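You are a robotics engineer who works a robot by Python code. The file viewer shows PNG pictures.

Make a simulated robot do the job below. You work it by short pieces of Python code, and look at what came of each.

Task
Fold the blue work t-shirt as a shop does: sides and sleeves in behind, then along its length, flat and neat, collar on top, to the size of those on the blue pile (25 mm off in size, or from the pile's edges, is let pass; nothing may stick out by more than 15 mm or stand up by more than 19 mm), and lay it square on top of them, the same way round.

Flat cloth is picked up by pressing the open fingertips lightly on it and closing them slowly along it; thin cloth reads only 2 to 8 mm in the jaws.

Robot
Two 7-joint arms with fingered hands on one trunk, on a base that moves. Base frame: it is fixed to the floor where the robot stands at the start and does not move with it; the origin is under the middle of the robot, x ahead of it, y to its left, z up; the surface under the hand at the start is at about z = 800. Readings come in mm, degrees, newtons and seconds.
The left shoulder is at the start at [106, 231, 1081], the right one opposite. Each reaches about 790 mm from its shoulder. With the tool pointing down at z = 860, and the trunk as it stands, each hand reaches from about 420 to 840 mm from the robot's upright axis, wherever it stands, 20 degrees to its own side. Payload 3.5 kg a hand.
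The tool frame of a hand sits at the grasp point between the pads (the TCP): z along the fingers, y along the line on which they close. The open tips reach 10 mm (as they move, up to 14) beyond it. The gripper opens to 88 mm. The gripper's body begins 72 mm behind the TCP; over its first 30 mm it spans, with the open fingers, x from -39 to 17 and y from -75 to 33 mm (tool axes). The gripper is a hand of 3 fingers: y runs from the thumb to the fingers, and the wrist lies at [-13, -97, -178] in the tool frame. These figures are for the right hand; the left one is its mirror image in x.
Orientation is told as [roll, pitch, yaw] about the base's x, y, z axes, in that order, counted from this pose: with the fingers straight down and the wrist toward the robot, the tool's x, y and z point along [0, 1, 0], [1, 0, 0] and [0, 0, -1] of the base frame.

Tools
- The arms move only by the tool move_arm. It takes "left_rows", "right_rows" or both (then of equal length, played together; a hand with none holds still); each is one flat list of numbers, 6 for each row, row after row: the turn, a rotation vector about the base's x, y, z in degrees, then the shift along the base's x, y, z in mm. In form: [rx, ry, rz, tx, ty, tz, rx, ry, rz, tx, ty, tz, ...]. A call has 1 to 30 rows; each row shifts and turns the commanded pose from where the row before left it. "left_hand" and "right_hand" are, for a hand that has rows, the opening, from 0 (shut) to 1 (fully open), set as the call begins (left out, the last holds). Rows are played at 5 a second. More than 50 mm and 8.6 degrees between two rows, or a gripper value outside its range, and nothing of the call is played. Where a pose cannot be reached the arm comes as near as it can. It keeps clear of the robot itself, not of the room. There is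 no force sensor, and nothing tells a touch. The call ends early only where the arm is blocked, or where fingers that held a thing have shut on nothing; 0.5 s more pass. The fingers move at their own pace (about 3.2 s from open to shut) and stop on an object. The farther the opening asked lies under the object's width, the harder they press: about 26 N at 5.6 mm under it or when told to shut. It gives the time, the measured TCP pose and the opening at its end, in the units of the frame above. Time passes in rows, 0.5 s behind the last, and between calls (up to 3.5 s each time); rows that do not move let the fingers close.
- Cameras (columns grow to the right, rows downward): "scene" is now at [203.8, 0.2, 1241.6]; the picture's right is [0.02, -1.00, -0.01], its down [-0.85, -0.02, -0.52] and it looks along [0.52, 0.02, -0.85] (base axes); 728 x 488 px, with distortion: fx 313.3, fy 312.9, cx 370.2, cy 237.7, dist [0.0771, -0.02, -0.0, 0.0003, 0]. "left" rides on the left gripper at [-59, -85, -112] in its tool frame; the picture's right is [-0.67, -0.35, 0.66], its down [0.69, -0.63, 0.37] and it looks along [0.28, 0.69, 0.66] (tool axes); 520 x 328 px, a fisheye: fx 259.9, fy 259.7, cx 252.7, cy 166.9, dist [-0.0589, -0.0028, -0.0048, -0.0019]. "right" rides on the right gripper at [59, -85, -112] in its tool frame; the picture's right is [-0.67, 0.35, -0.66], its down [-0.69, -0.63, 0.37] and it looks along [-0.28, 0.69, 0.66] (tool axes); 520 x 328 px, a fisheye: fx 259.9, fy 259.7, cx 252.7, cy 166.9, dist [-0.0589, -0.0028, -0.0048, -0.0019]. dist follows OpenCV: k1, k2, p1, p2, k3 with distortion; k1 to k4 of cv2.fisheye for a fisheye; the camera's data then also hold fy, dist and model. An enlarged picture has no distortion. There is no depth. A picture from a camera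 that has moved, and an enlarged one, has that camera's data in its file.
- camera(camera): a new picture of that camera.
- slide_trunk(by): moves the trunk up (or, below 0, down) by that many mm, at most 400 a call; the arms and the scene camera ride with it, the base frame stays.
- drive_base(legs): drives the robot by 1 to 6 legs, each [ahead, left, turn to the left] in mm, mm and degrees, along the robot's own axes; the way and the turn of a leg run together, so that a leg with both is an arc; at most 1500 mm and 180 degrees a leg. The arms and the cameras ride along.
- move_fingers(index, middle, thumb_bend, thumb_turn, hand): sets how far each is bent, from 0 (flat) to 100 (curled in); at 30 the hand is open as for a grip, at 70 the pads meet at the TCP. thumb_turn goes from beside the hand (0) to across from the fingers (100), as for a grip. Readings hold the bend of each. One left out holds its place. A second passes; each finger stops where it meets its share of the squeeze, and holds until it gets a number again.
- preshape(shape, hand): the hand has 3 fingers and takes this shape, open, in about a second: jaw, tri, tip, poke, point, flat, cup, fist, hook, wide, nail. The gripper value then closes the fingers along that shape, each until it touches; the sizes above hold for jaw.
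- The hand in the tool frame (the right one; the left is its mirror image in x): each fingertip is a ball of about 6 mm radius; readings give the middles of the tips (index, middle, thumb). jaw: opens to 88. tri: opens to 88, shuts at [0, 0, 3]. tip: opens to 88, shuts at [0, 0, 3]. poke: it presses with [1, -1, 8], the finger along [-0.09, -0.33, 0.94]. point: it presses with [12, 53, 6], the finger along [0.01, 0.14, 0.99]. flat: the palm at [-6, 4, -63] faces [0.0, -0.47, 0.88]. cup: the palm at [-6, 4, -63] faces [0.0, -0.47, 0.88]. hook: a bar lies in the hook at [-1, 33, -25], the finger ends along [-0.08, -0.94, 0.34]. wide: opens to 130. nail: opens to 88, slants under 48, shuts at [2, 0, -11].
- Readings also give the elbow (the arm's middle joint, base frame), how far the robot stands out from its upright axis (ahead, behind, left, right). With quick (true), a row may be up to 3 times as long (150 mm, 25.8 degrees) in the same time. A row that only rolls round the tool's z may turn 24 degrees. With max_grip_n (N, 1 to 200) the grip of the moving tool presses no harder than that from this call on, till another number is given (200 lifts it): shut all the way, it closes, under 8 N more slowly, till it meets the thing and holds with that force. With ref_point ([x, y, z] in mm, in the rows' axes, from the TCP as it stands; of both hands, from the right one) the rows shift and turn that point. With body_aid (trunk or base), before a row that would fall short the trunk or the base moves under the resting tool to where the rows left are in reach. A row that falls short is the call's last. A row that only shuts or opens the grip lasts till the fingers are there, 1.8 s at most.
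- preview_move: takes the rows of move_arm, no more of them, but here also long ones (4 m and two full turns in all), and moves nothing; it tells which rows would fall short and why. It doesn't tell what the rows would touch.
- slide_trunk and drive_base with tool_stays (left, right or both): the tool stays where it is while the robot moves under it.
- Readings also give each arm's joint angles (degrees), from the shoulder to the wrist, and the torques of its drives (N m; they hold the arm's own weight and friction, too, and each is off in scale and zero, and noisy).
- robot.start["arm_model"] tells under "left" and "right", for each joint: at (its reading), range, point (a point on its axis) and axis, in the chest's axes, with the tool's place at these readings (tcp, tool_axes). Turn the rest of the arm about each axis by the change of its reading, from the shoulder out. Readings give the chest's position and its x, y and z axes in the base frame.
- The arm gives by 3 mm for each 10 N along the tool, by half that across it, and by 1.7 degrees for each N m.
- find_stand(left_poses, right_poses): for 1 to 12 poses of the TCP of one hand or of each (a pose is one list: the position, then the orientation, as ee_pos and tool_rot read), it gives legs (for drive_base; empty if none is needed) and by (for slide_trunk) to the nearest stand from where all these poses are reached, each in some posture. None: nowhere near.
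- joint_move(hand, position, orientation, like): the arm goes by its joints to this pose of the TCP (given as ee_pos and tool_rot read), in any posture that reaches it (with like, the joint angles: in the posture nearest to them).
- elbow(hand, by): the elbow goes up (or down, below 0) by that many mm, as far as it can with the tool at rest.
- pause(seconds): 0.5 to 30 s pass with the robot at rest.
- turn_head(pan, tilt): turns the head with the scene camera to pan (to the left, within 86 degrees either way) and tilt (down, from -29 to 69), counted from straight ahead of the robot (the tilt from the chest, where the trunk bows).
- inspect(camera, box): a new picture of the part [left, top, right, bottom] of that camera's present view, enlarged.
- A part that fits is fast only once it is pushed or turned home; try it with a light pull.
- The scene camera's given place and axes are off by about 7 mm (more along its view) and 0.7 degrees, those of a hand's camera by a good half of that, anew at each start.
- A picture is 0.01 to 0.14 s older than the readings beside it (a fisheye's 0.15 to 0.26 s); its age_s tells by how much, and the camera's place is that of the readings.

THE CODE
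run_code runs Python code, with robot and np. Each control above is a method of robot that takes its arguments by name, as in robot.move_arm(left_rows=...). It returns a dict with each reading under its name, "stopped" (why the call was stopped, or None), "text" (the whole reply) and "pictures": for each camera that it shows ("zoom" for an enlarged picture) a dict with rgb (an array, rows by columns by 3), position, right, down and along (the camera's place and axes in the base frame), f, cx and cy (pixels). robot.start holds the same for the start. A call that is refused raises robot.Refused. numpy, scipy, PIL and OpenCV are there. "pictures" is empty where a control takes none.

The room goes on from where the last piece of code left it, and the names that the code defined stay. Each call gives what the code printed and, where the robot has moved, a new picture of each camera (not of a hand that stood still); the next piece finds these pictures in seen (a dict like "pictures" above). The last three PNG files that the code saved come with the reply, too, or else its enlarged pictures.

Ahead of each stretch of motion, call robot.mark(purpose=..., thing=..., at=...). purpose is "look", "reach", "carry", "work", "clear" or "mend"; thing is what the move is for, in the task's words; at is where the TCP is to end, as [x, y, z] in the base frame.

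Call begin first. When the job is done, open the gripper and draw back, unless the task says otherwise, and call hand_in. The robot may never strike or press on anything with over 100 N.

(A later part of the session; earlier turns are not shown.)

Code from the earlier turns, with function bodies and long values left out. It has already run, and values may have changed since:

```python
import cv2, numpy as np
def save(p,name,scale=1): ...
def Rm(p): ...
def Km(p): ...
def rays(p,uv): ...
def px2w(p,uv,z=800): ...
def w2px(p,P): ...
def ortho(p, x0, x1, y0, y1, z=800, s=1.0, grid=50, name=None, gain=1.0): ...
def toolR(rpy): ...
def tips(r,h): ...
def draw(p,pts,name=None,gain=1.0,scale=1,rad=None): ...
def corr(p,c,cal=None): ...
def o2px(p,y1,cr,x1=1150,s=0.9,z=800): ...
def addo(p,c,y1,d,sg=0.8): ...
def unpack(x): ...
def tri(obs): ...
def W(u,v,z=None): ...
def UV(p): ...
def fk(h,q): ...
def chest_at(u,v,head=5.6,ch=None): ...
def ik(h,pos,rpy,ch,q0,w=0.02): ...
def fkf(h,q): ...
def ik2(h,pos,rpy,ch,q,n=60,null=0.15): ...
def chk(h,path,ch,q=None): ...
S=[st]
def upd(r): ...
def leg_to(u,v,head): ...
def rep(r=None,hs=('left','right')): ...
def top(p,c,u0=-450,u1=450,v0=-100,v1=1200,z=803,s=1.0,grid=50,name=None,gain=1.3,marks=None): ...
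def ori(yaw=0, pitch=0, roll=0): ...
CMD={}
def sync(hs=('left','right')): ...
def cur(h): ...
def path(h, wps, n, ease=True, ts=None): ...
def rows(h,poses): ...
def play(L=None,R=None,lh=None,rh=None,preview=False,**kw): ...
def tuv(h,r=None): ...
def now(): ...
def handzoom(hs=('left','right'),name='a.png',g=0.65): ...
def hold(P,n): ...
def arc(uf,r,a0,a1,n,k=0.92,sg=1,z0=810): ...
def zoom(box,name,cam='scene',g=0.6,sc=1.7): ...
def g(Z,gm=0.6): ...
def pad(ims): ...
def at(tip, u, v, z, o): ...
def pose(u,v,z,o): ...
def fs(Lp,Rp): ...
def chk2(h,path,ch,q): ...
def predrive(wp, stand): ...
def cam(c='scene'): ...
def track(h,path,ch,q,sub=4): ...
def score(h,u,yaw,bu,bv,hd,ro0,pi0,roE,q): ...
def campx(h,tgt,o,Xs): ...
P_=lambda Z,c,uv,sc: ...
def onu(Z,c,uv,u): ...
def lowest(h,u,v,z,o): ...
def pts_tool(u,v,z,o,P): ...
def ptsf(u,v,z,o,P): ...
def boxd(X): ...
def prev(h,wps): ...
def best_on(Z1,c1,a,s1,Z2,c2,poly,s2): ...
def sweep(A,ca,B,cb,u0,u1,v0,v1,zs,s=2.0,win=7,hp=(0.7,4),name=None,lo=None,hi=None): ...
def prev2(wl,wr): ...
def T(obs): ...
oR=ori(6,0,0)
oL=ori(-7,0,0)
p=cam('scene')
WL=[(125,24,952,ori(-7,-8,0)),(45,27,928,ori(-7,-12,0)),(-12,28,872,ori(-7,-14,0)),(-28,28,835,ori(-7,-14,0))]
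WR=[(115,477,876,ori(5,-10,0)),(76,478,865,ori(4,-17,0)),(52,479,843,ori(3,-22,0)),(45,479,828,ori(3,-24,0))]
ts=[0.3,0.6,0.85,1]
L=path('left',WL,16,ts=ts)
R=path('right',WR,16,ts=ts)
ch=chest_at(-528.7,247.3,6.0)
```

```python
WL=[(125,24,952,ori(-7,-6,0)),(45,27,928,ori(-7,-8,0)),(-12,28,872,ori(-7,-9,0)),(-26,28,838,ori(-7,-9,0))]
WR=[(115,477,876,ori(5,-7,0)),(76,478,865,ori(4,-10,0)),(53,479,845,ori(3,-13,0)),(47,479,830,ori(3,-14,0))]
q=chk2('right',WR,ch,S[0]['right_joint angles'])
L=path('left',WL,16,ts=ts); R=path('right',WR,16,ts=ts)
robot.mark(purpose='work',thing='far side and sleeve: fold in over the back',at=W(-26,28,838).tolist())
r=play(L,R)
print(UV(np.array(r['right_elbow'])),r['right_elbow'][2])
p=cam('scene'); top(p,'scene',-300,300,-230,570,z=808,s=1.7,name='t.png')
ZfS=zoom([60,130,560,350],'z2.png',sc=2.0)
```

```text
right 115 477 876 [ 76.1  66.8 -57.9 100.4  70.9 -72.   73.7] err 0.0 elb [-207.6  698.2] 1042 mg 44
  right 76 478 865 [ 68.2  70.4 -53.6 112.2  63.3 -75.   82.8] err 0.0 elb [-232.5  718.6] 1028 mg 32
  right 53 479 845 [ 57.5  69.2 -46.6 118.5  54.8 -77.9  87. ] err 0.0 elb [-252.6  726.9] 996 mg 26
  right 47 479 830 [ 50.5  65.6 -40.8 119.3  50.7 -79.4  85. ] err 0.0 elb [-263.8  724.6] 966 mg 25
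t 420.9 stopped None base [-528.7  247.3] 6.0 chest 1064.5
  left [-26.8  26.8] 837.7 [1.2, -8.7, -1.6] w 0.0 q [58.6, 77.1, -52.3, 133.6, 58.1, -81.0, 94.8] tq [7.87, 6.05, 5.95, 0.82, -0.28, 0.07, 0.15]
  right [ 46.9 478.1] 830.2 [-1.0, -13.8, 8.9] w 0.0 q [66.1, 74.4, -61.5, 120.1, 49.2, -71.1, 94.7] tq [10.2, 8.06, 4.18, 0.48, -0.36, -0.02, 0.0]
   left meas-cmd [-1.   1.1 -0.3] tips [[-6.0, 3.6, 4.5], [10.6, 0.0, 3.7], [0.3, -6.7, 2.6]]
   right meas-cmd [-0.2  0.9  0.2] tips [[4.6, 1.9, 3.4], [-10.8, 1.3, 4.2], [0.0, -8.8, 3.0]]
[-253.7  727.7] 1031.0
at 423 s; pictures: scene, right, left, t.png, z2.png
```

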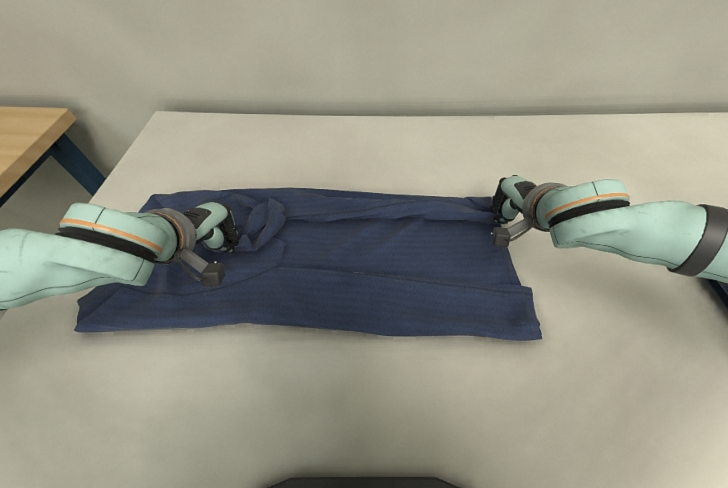

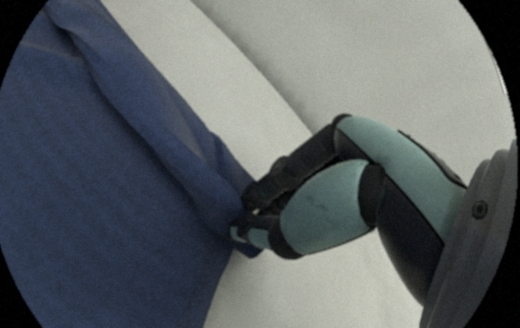

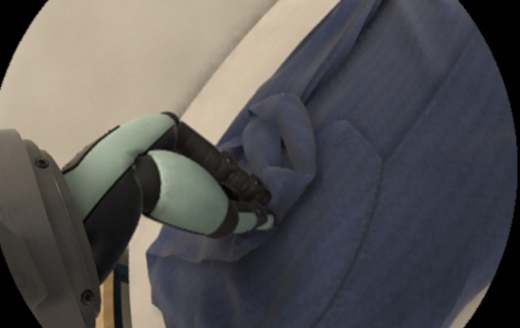

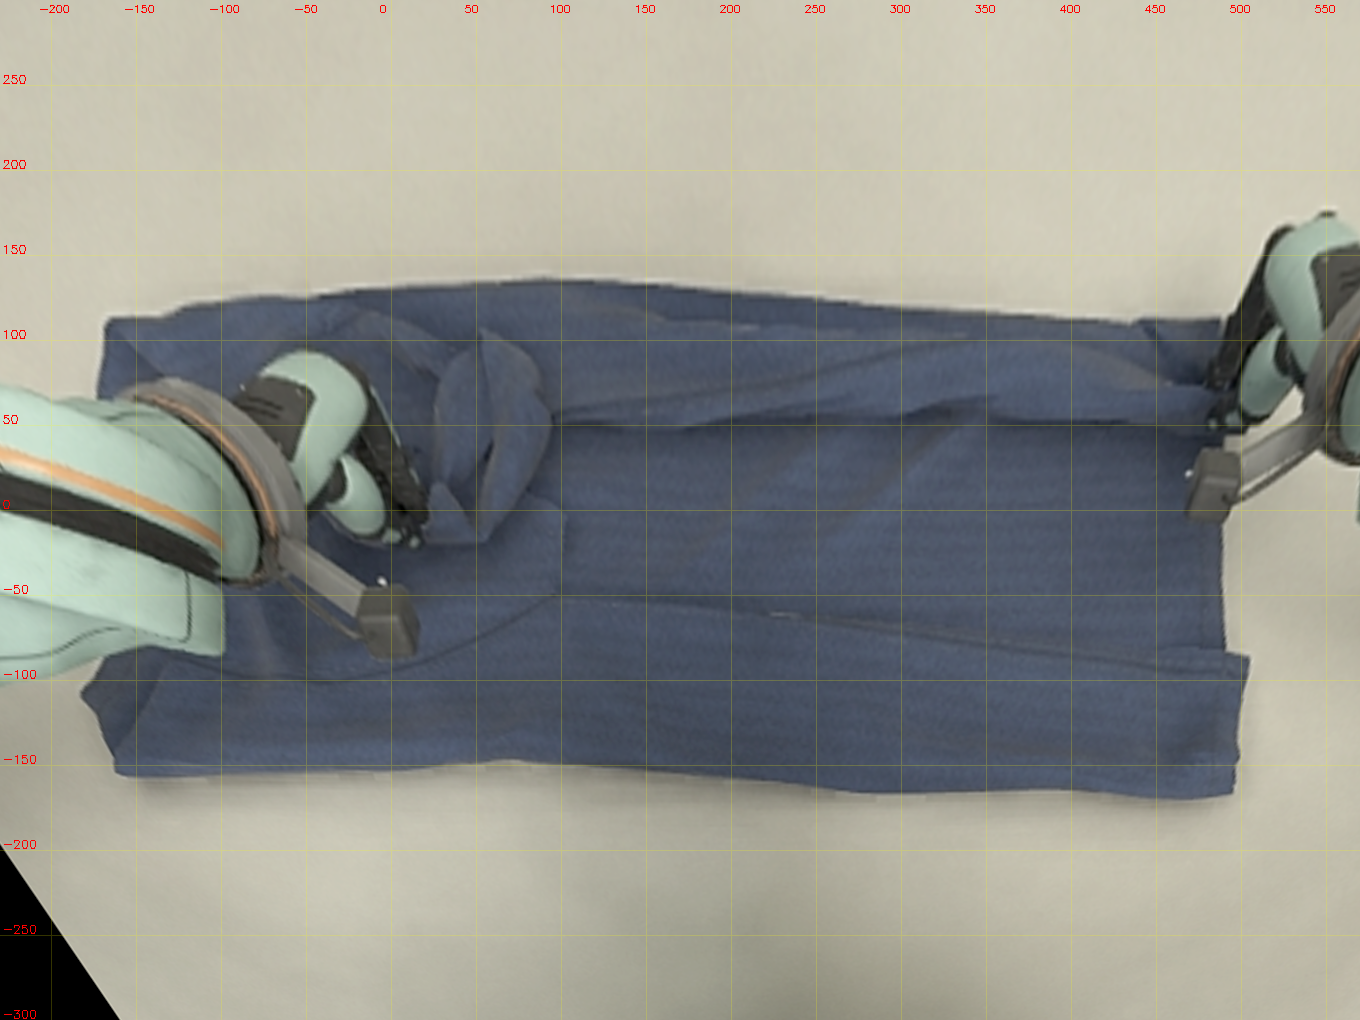

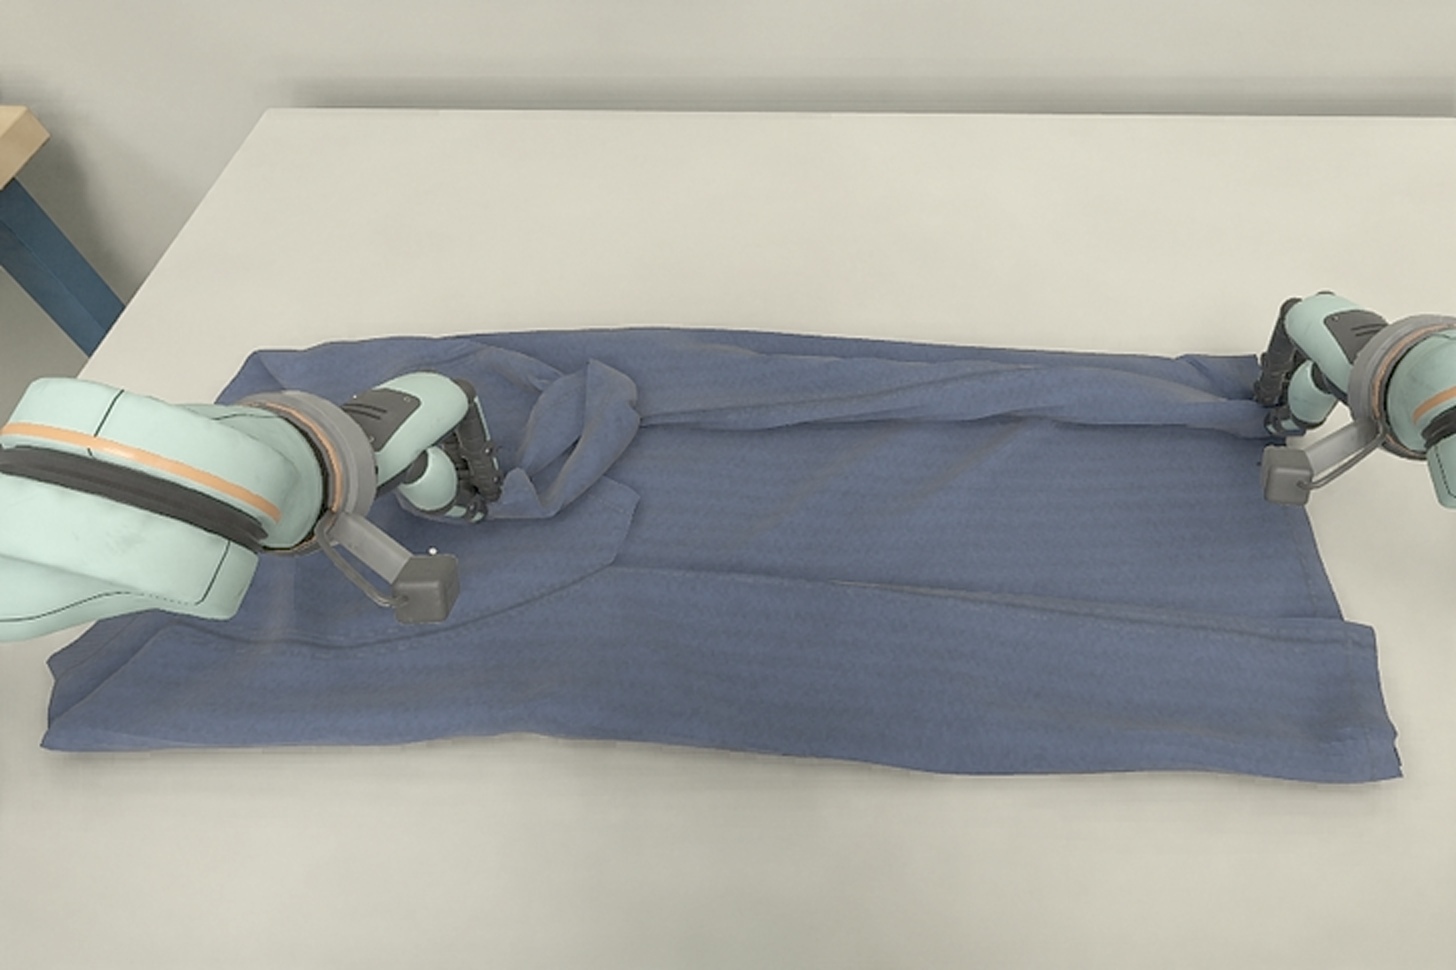

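```python
ZA=zoom([20,0,300,280],'z1.png',cam='right',sc=2.2)
ZB=zoom([170,40,400,270],'z2.png',cam='left',sc=2.2)
ZS=zoom([270,170,520,260],'z3.png',sc=2.0)
```

```text
at 425 s; pictures: z1.png, z2.png, z3.png
```

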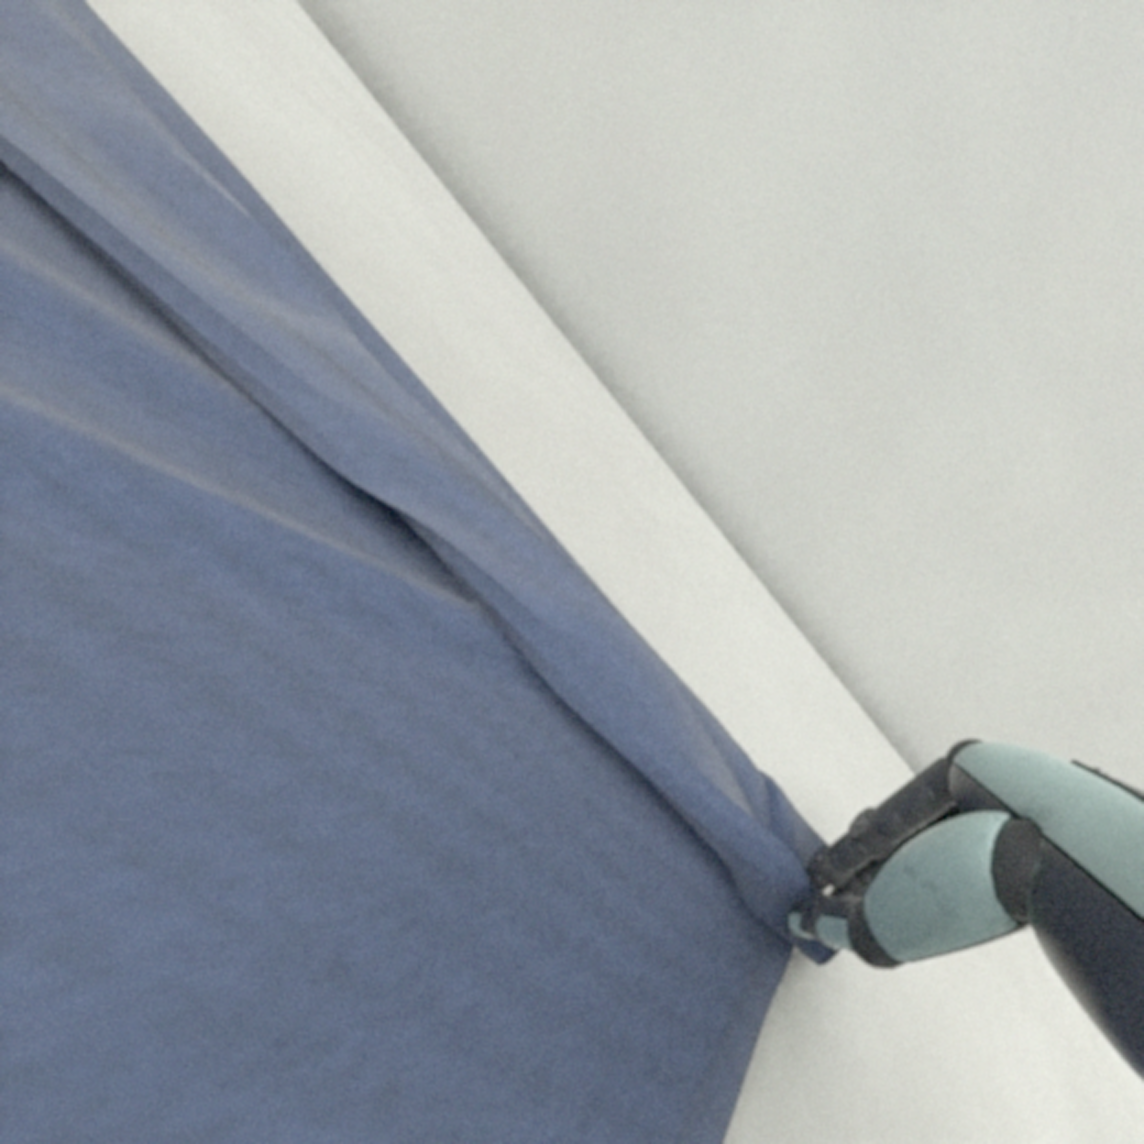

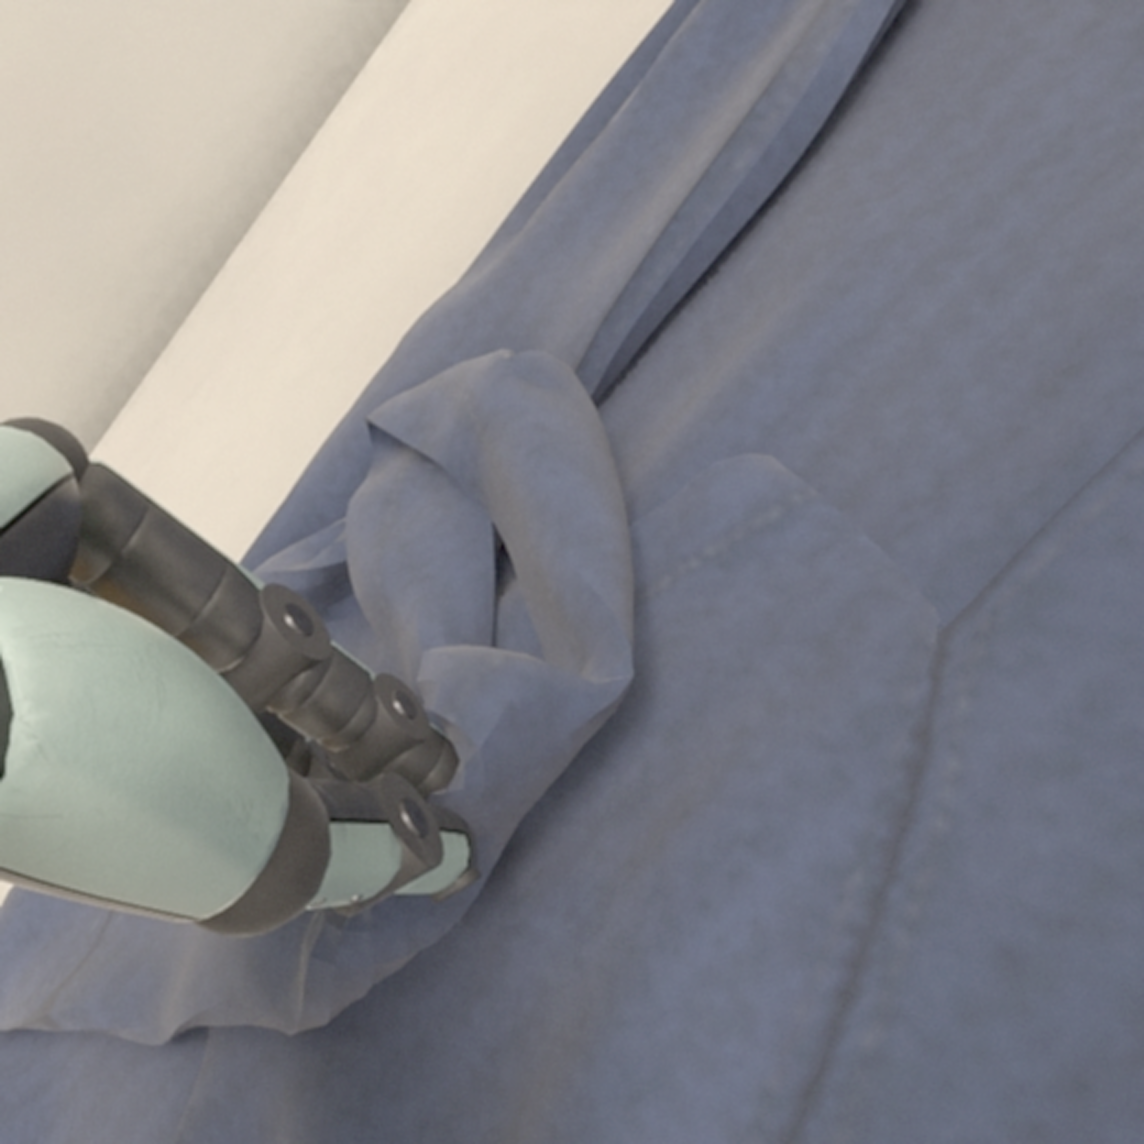

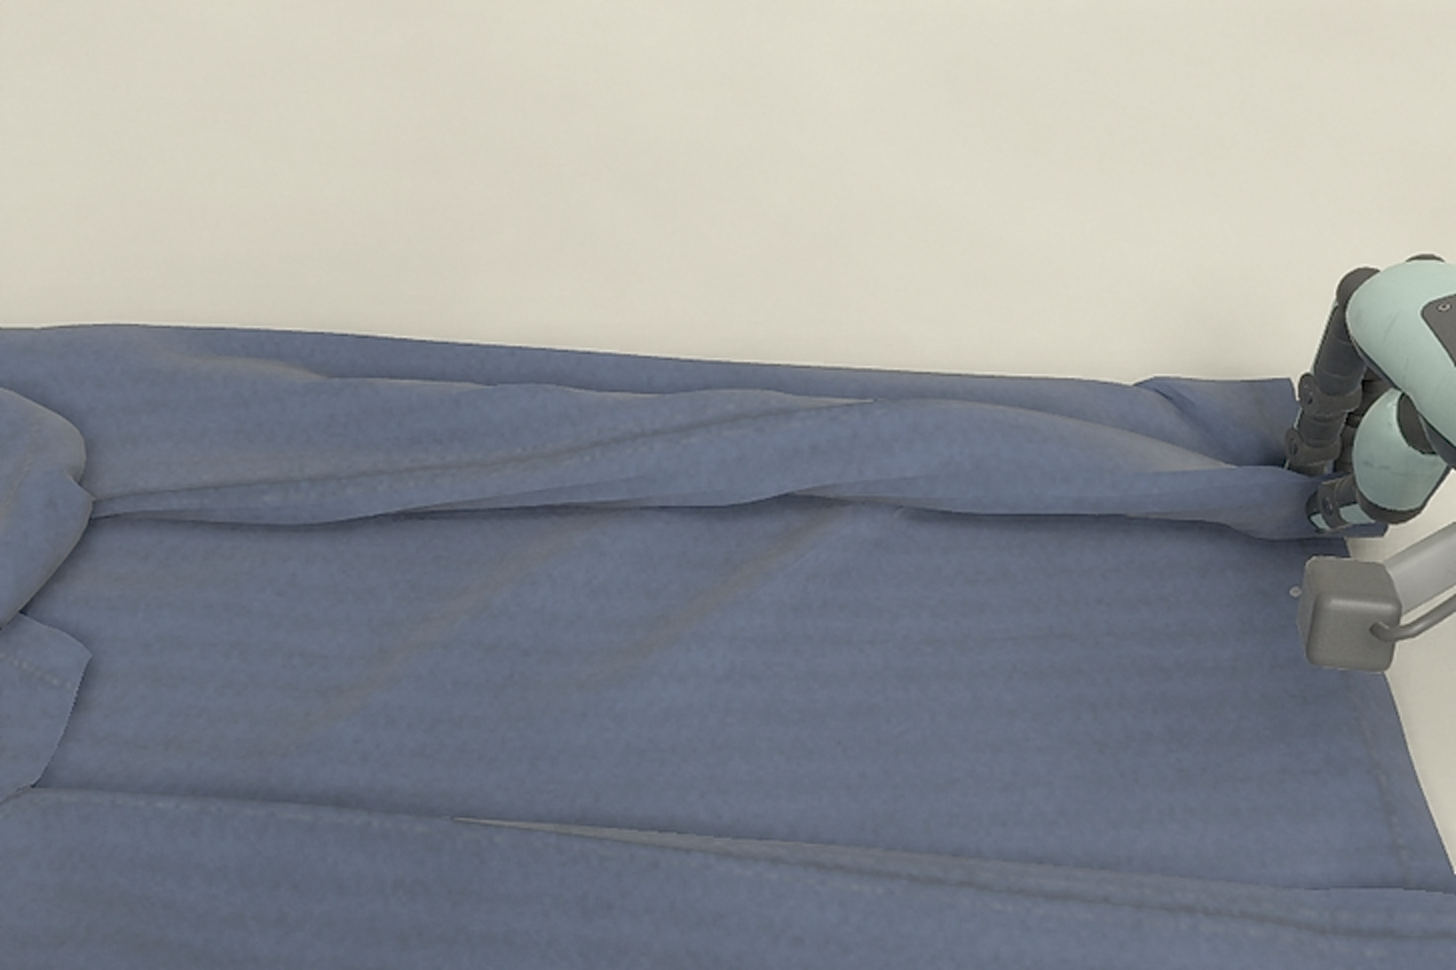

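```python
L=path('left',[(-36,25,826,ori(-7,-6,0))],3); R=path('right',[(42,479,823,ori(6,0,0))],3)
r=play(L,R)
robot.mark(purpose='work',thing='far flap: let go and push its seam edge over',at=W(8,470,823).tolist())
L=[CMD['left']]*4+path('left',[(-42,24,850,None),(-75,10,895,ori(-25,0,0))],6)
R=[CMD['right']]*4+path('right',[(20,474,823,ori(14,0,0)),(10,462,823,ori(30,0,0))],6)
r=play(L,R,lh=0.32,rh=0.3)
ZA=zoom([20,0,320,300],'z1.png',cam='right',sc=2.2)
ZB=zoom([230,40,500,310],'z2.png',cam='left',sc=2.2)
ZS=zoom([130,160,540,300],'z3.png',sc=2.0)
```

```text
t 425.8 stopped None base [-528.7  247.3] 6.0 chest 1064.5
  left [-36.  24.] 826.3 [0.8, -6.0, -1.5] w 0.0 q [57.9, 77.5, -52.9, 133.6, 59.8, -80.5, 94.2] tq [8.25, 6.98, 6.23, 0.82, -0.1, 0.01, 0.1]
  right [ 41.9 478.6] 823.7 [0.0, 0.0, 11.7] w 0.0 q [72.7, 73.6, -63.9, 112.7, 71.5, -70.8, 80.0] tq [11.11, 7.64, 4.05, 0.22, -0.2, -0.01, 0.0]
   left meas-cmd [-0.1  1.   0.3] tips [[-6.0, 3.6, 4.5], [10.6, 0.0, 3.7], [0.3, -6.7, 2.6]]
   right meas-cmd [-0.1  0.4  0.7] tips [[4.6, 1.9, 3.4], [-10.8, 1.3, 4.2], [0.0, -8.8, 3.0]]
t 429.0 stopped None base [-528.7  247.3] 6.0 chest 1065.3
  left [-75.5   9.2] 895.7 [-0.3, -0.1, -19.2] w 29.3 q [63.9, 94.4, -47.7, 136.3, 87.2, -63.8, 61.8] tq [7.21, 6.12, 5.81, -1.09, 0.03, 0.15, 0.15]
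  right [  9.5 461.1] 823.9 [0.0, -0.1, 35.7] w 28.4 q [70.1, 78.0, -63.0, 115.7, 79.1, -55.4, 48.3] tq [9.93, 8.08, 4.18, 0.18, -0.12, 0.39, 0.0]
   left meas-cmd [-0.5  0.8  0.7] tips [[-5.1, 19.9, 3.4], [8.8, 20.3, 2.6], [0.5, -21.1, 3.0]]
   right meas-cmd [-0.5  0.8  0.9] tips [[5.0, 19.3, 3.3], [-8.6, 19.1, 3.7], [0.0, -20.2, 2.1]]
at 429 s; pictures: scene, right, left, z1.png, z2.png, z3.png
```

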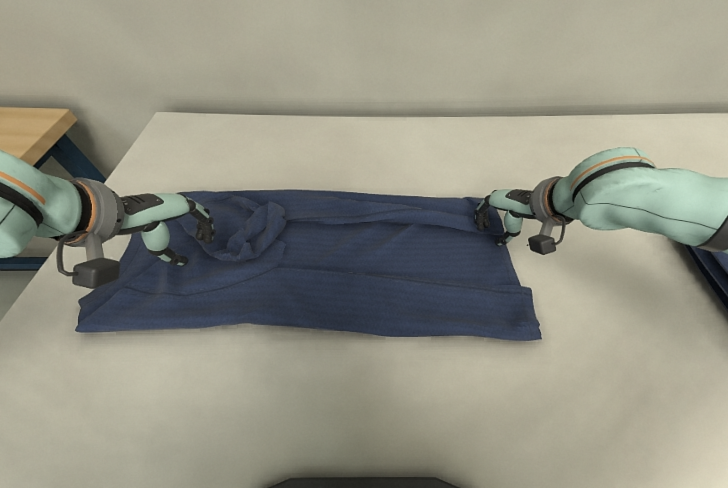

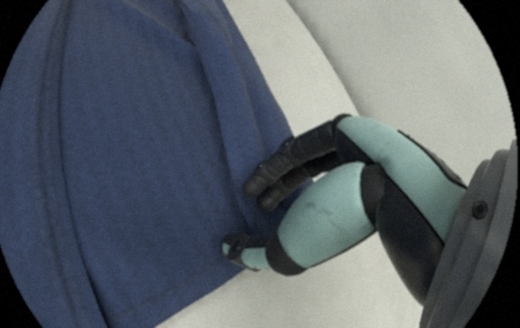

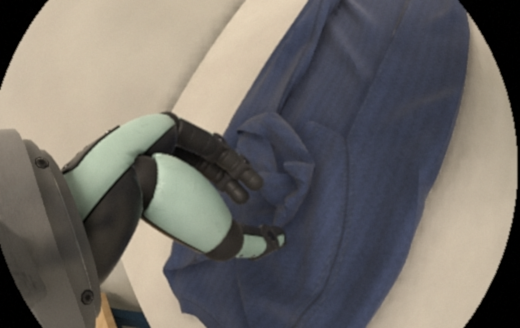

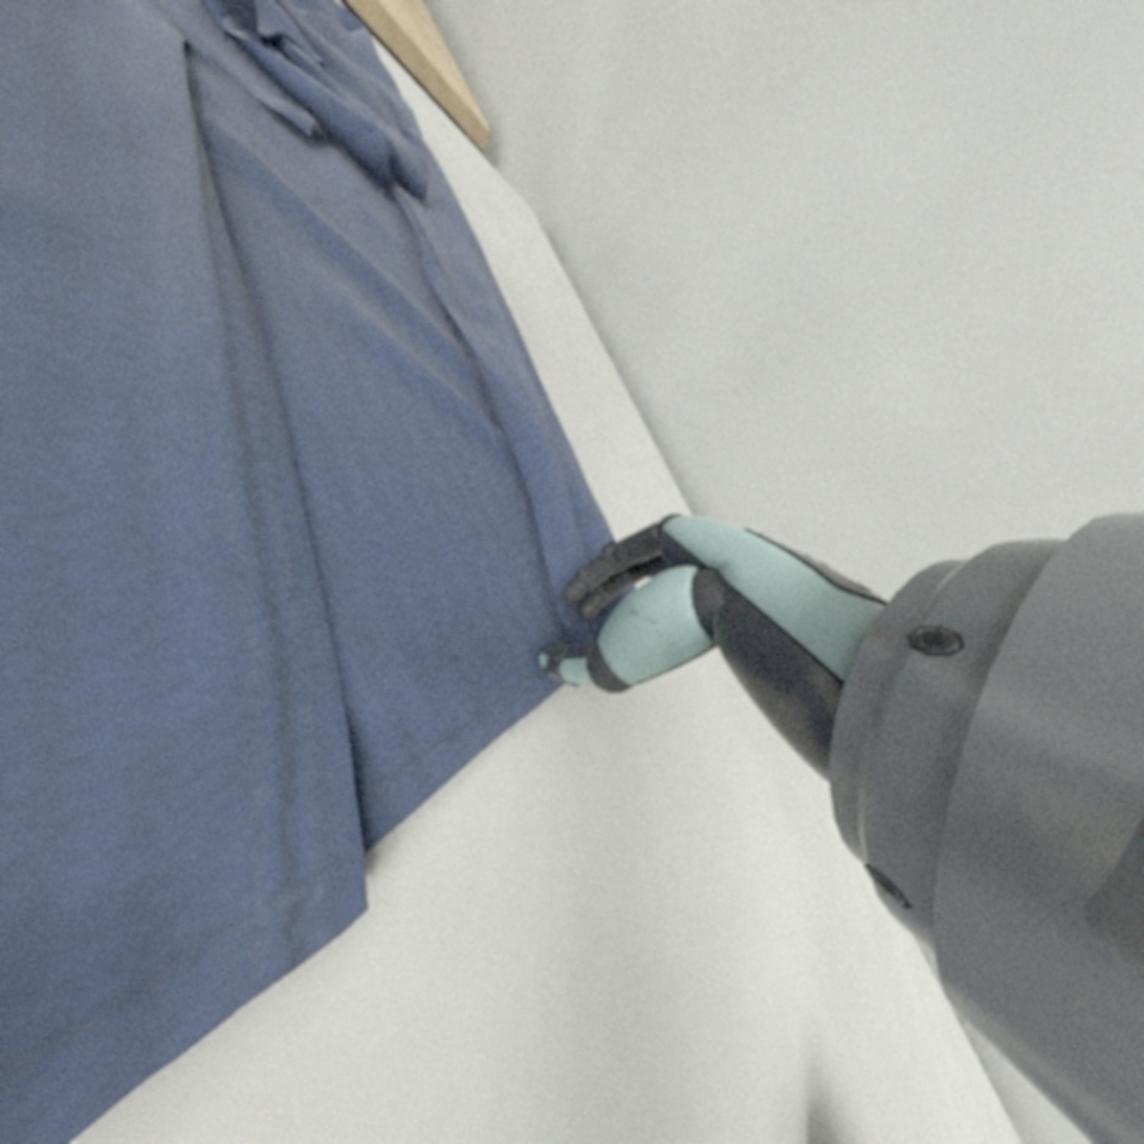

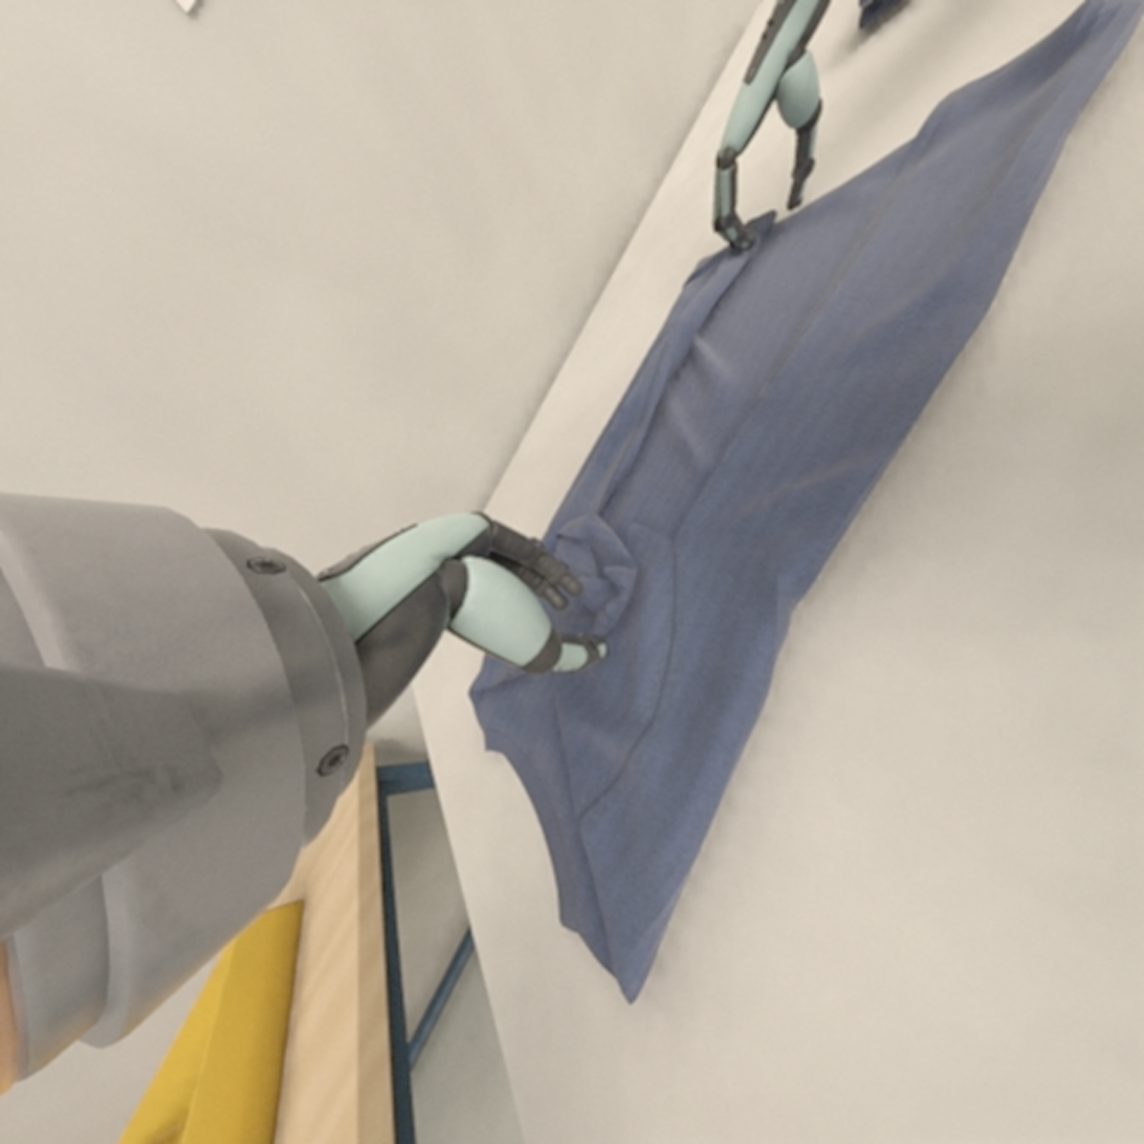

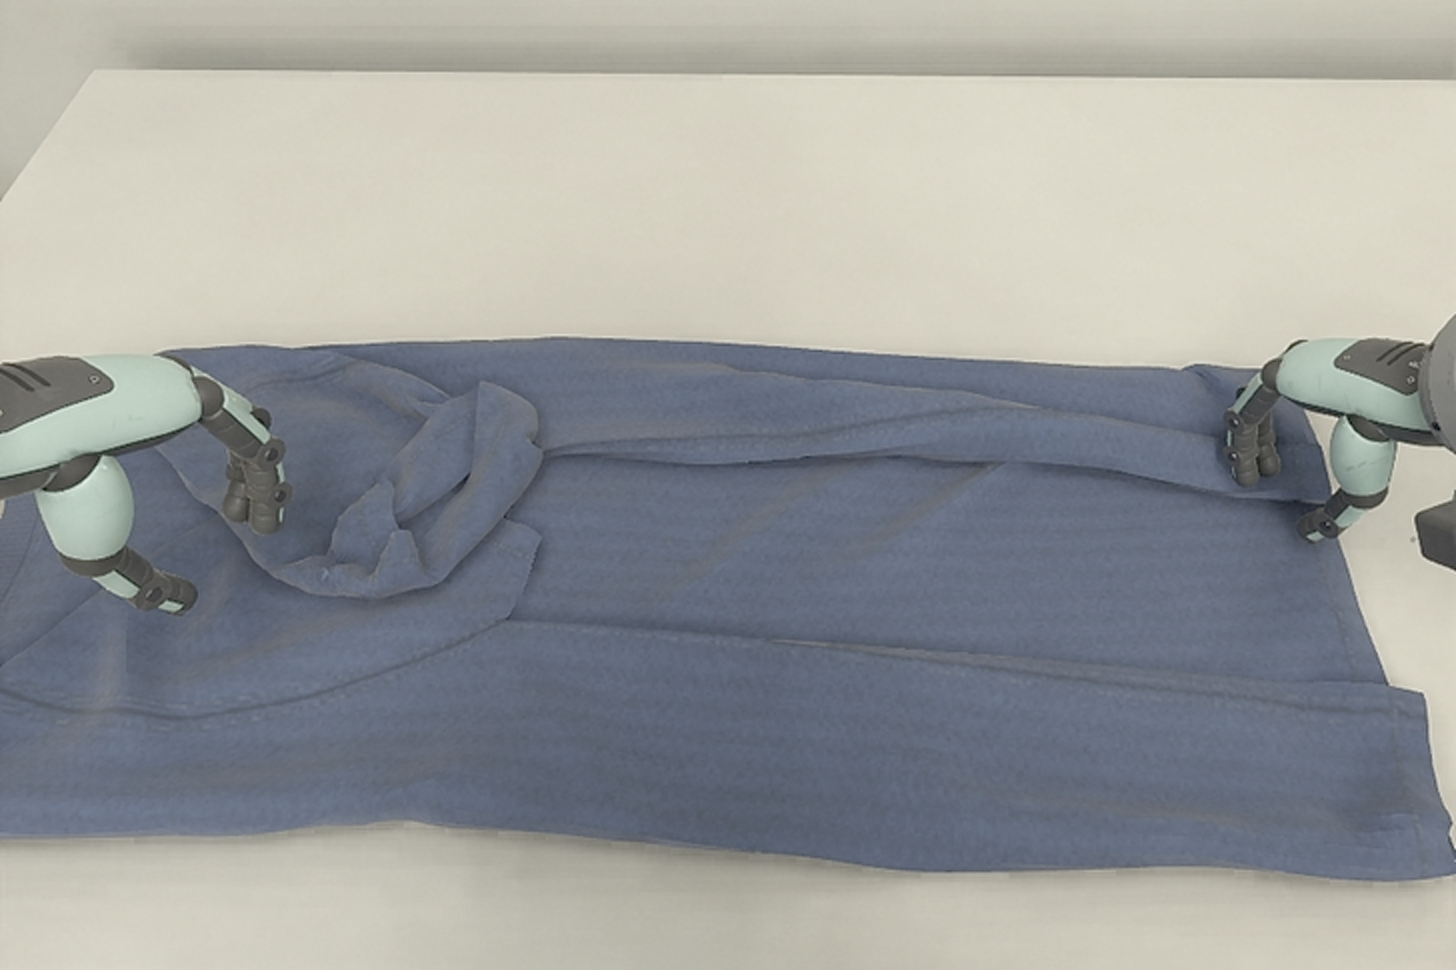

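```python
ZS=zoom([370,170,530,260],'z3.png',sc=2.0)
ZA=zoom([150,0,330,270],'z1.png',cam='right',sc=2.2)
Zm,Q=sweep(ZS,'scene',ZA,'right',-10,130,280,500,np.arange(801,836,1.0),name='b.png')
```

```text
at 429 s; pictures: z3.png, z1.png, b.png
```

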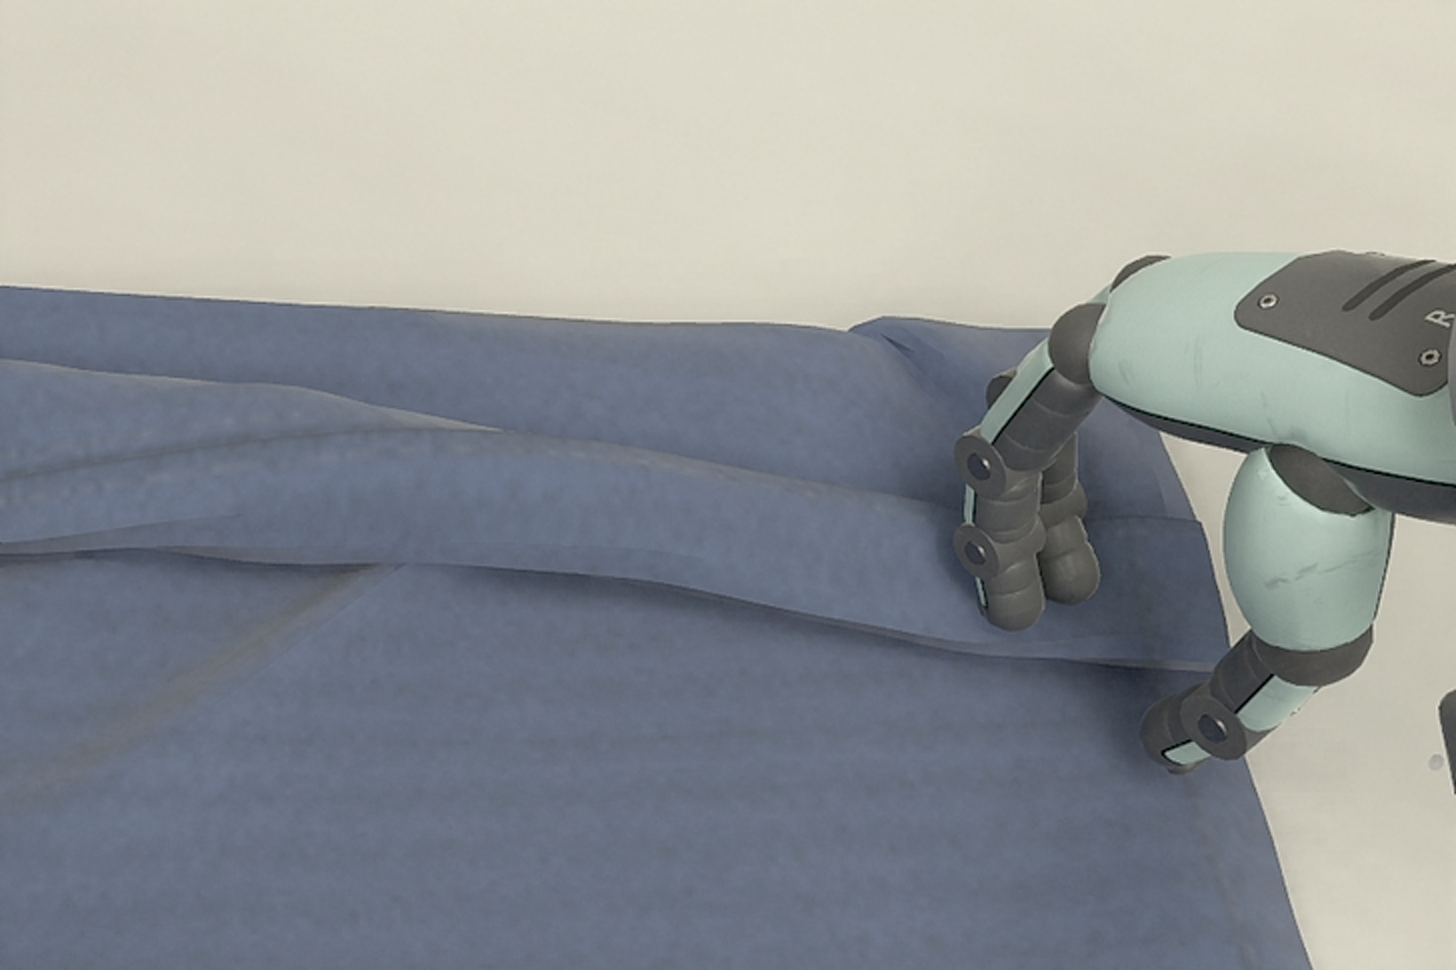

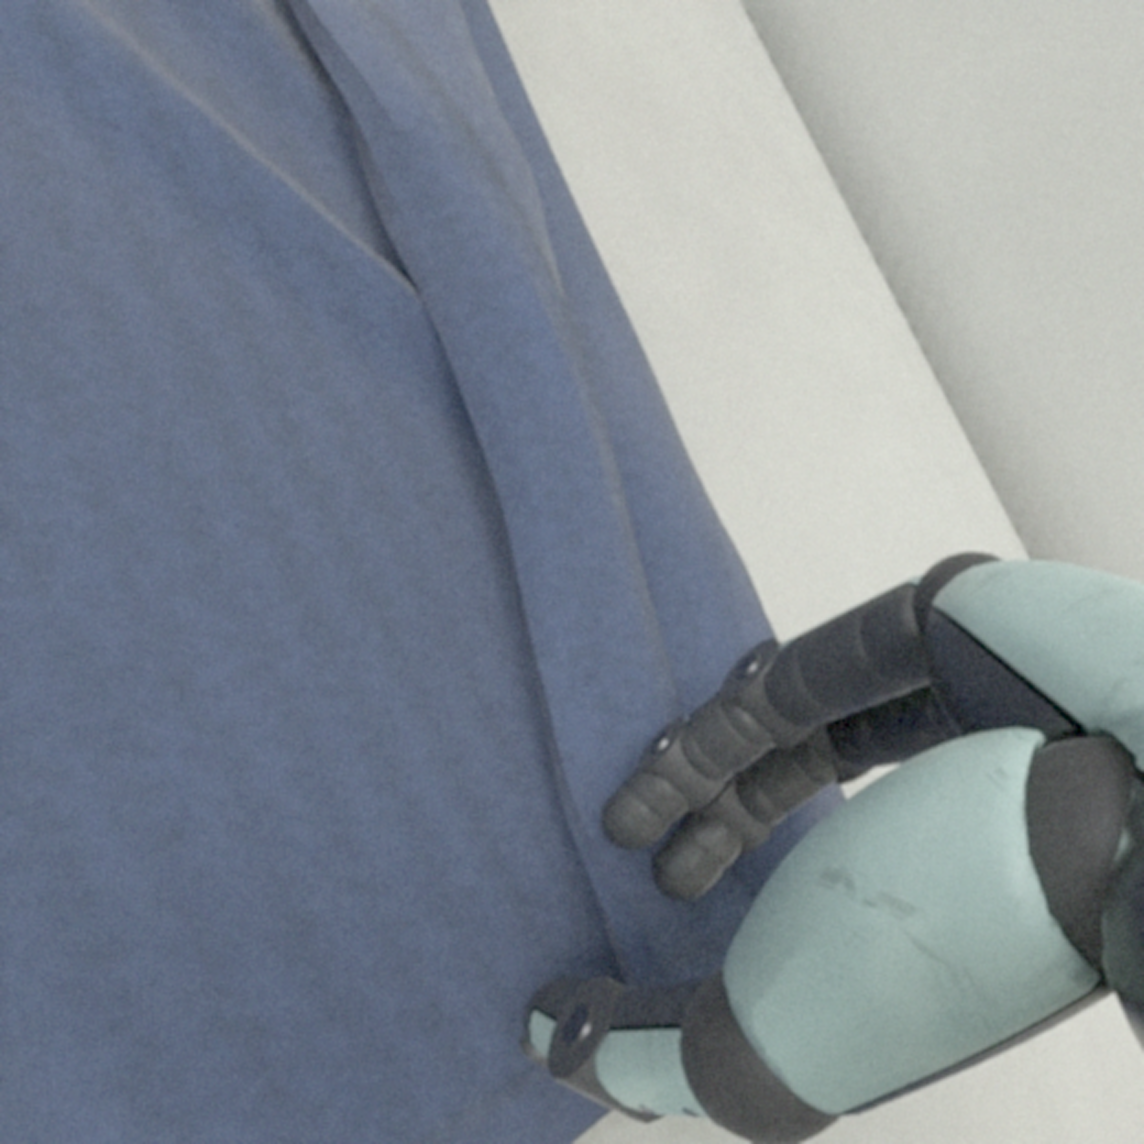

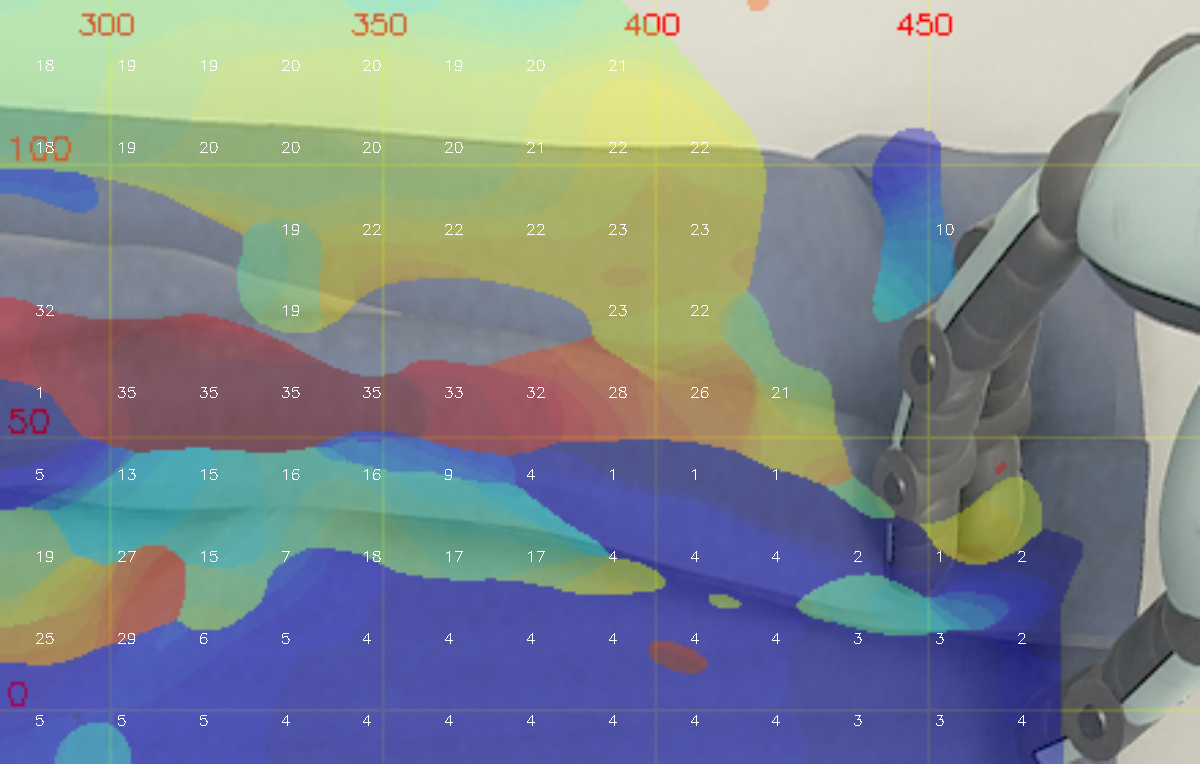

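```python
ZS2=zoom([180,170,380,270],'z3.png',sc=2.0)
ZB=zoom([225,20,365,230],'z2.png',cam='left',sc=2.2)
Zm,Q=sweep(ZS2,'scene',ZB,'left',-60,150,-50,300,np.arange(801,850,1.0),name='b.png')
```

```text
at 429 s; pictures: z3.png, z2.png, b.png
```

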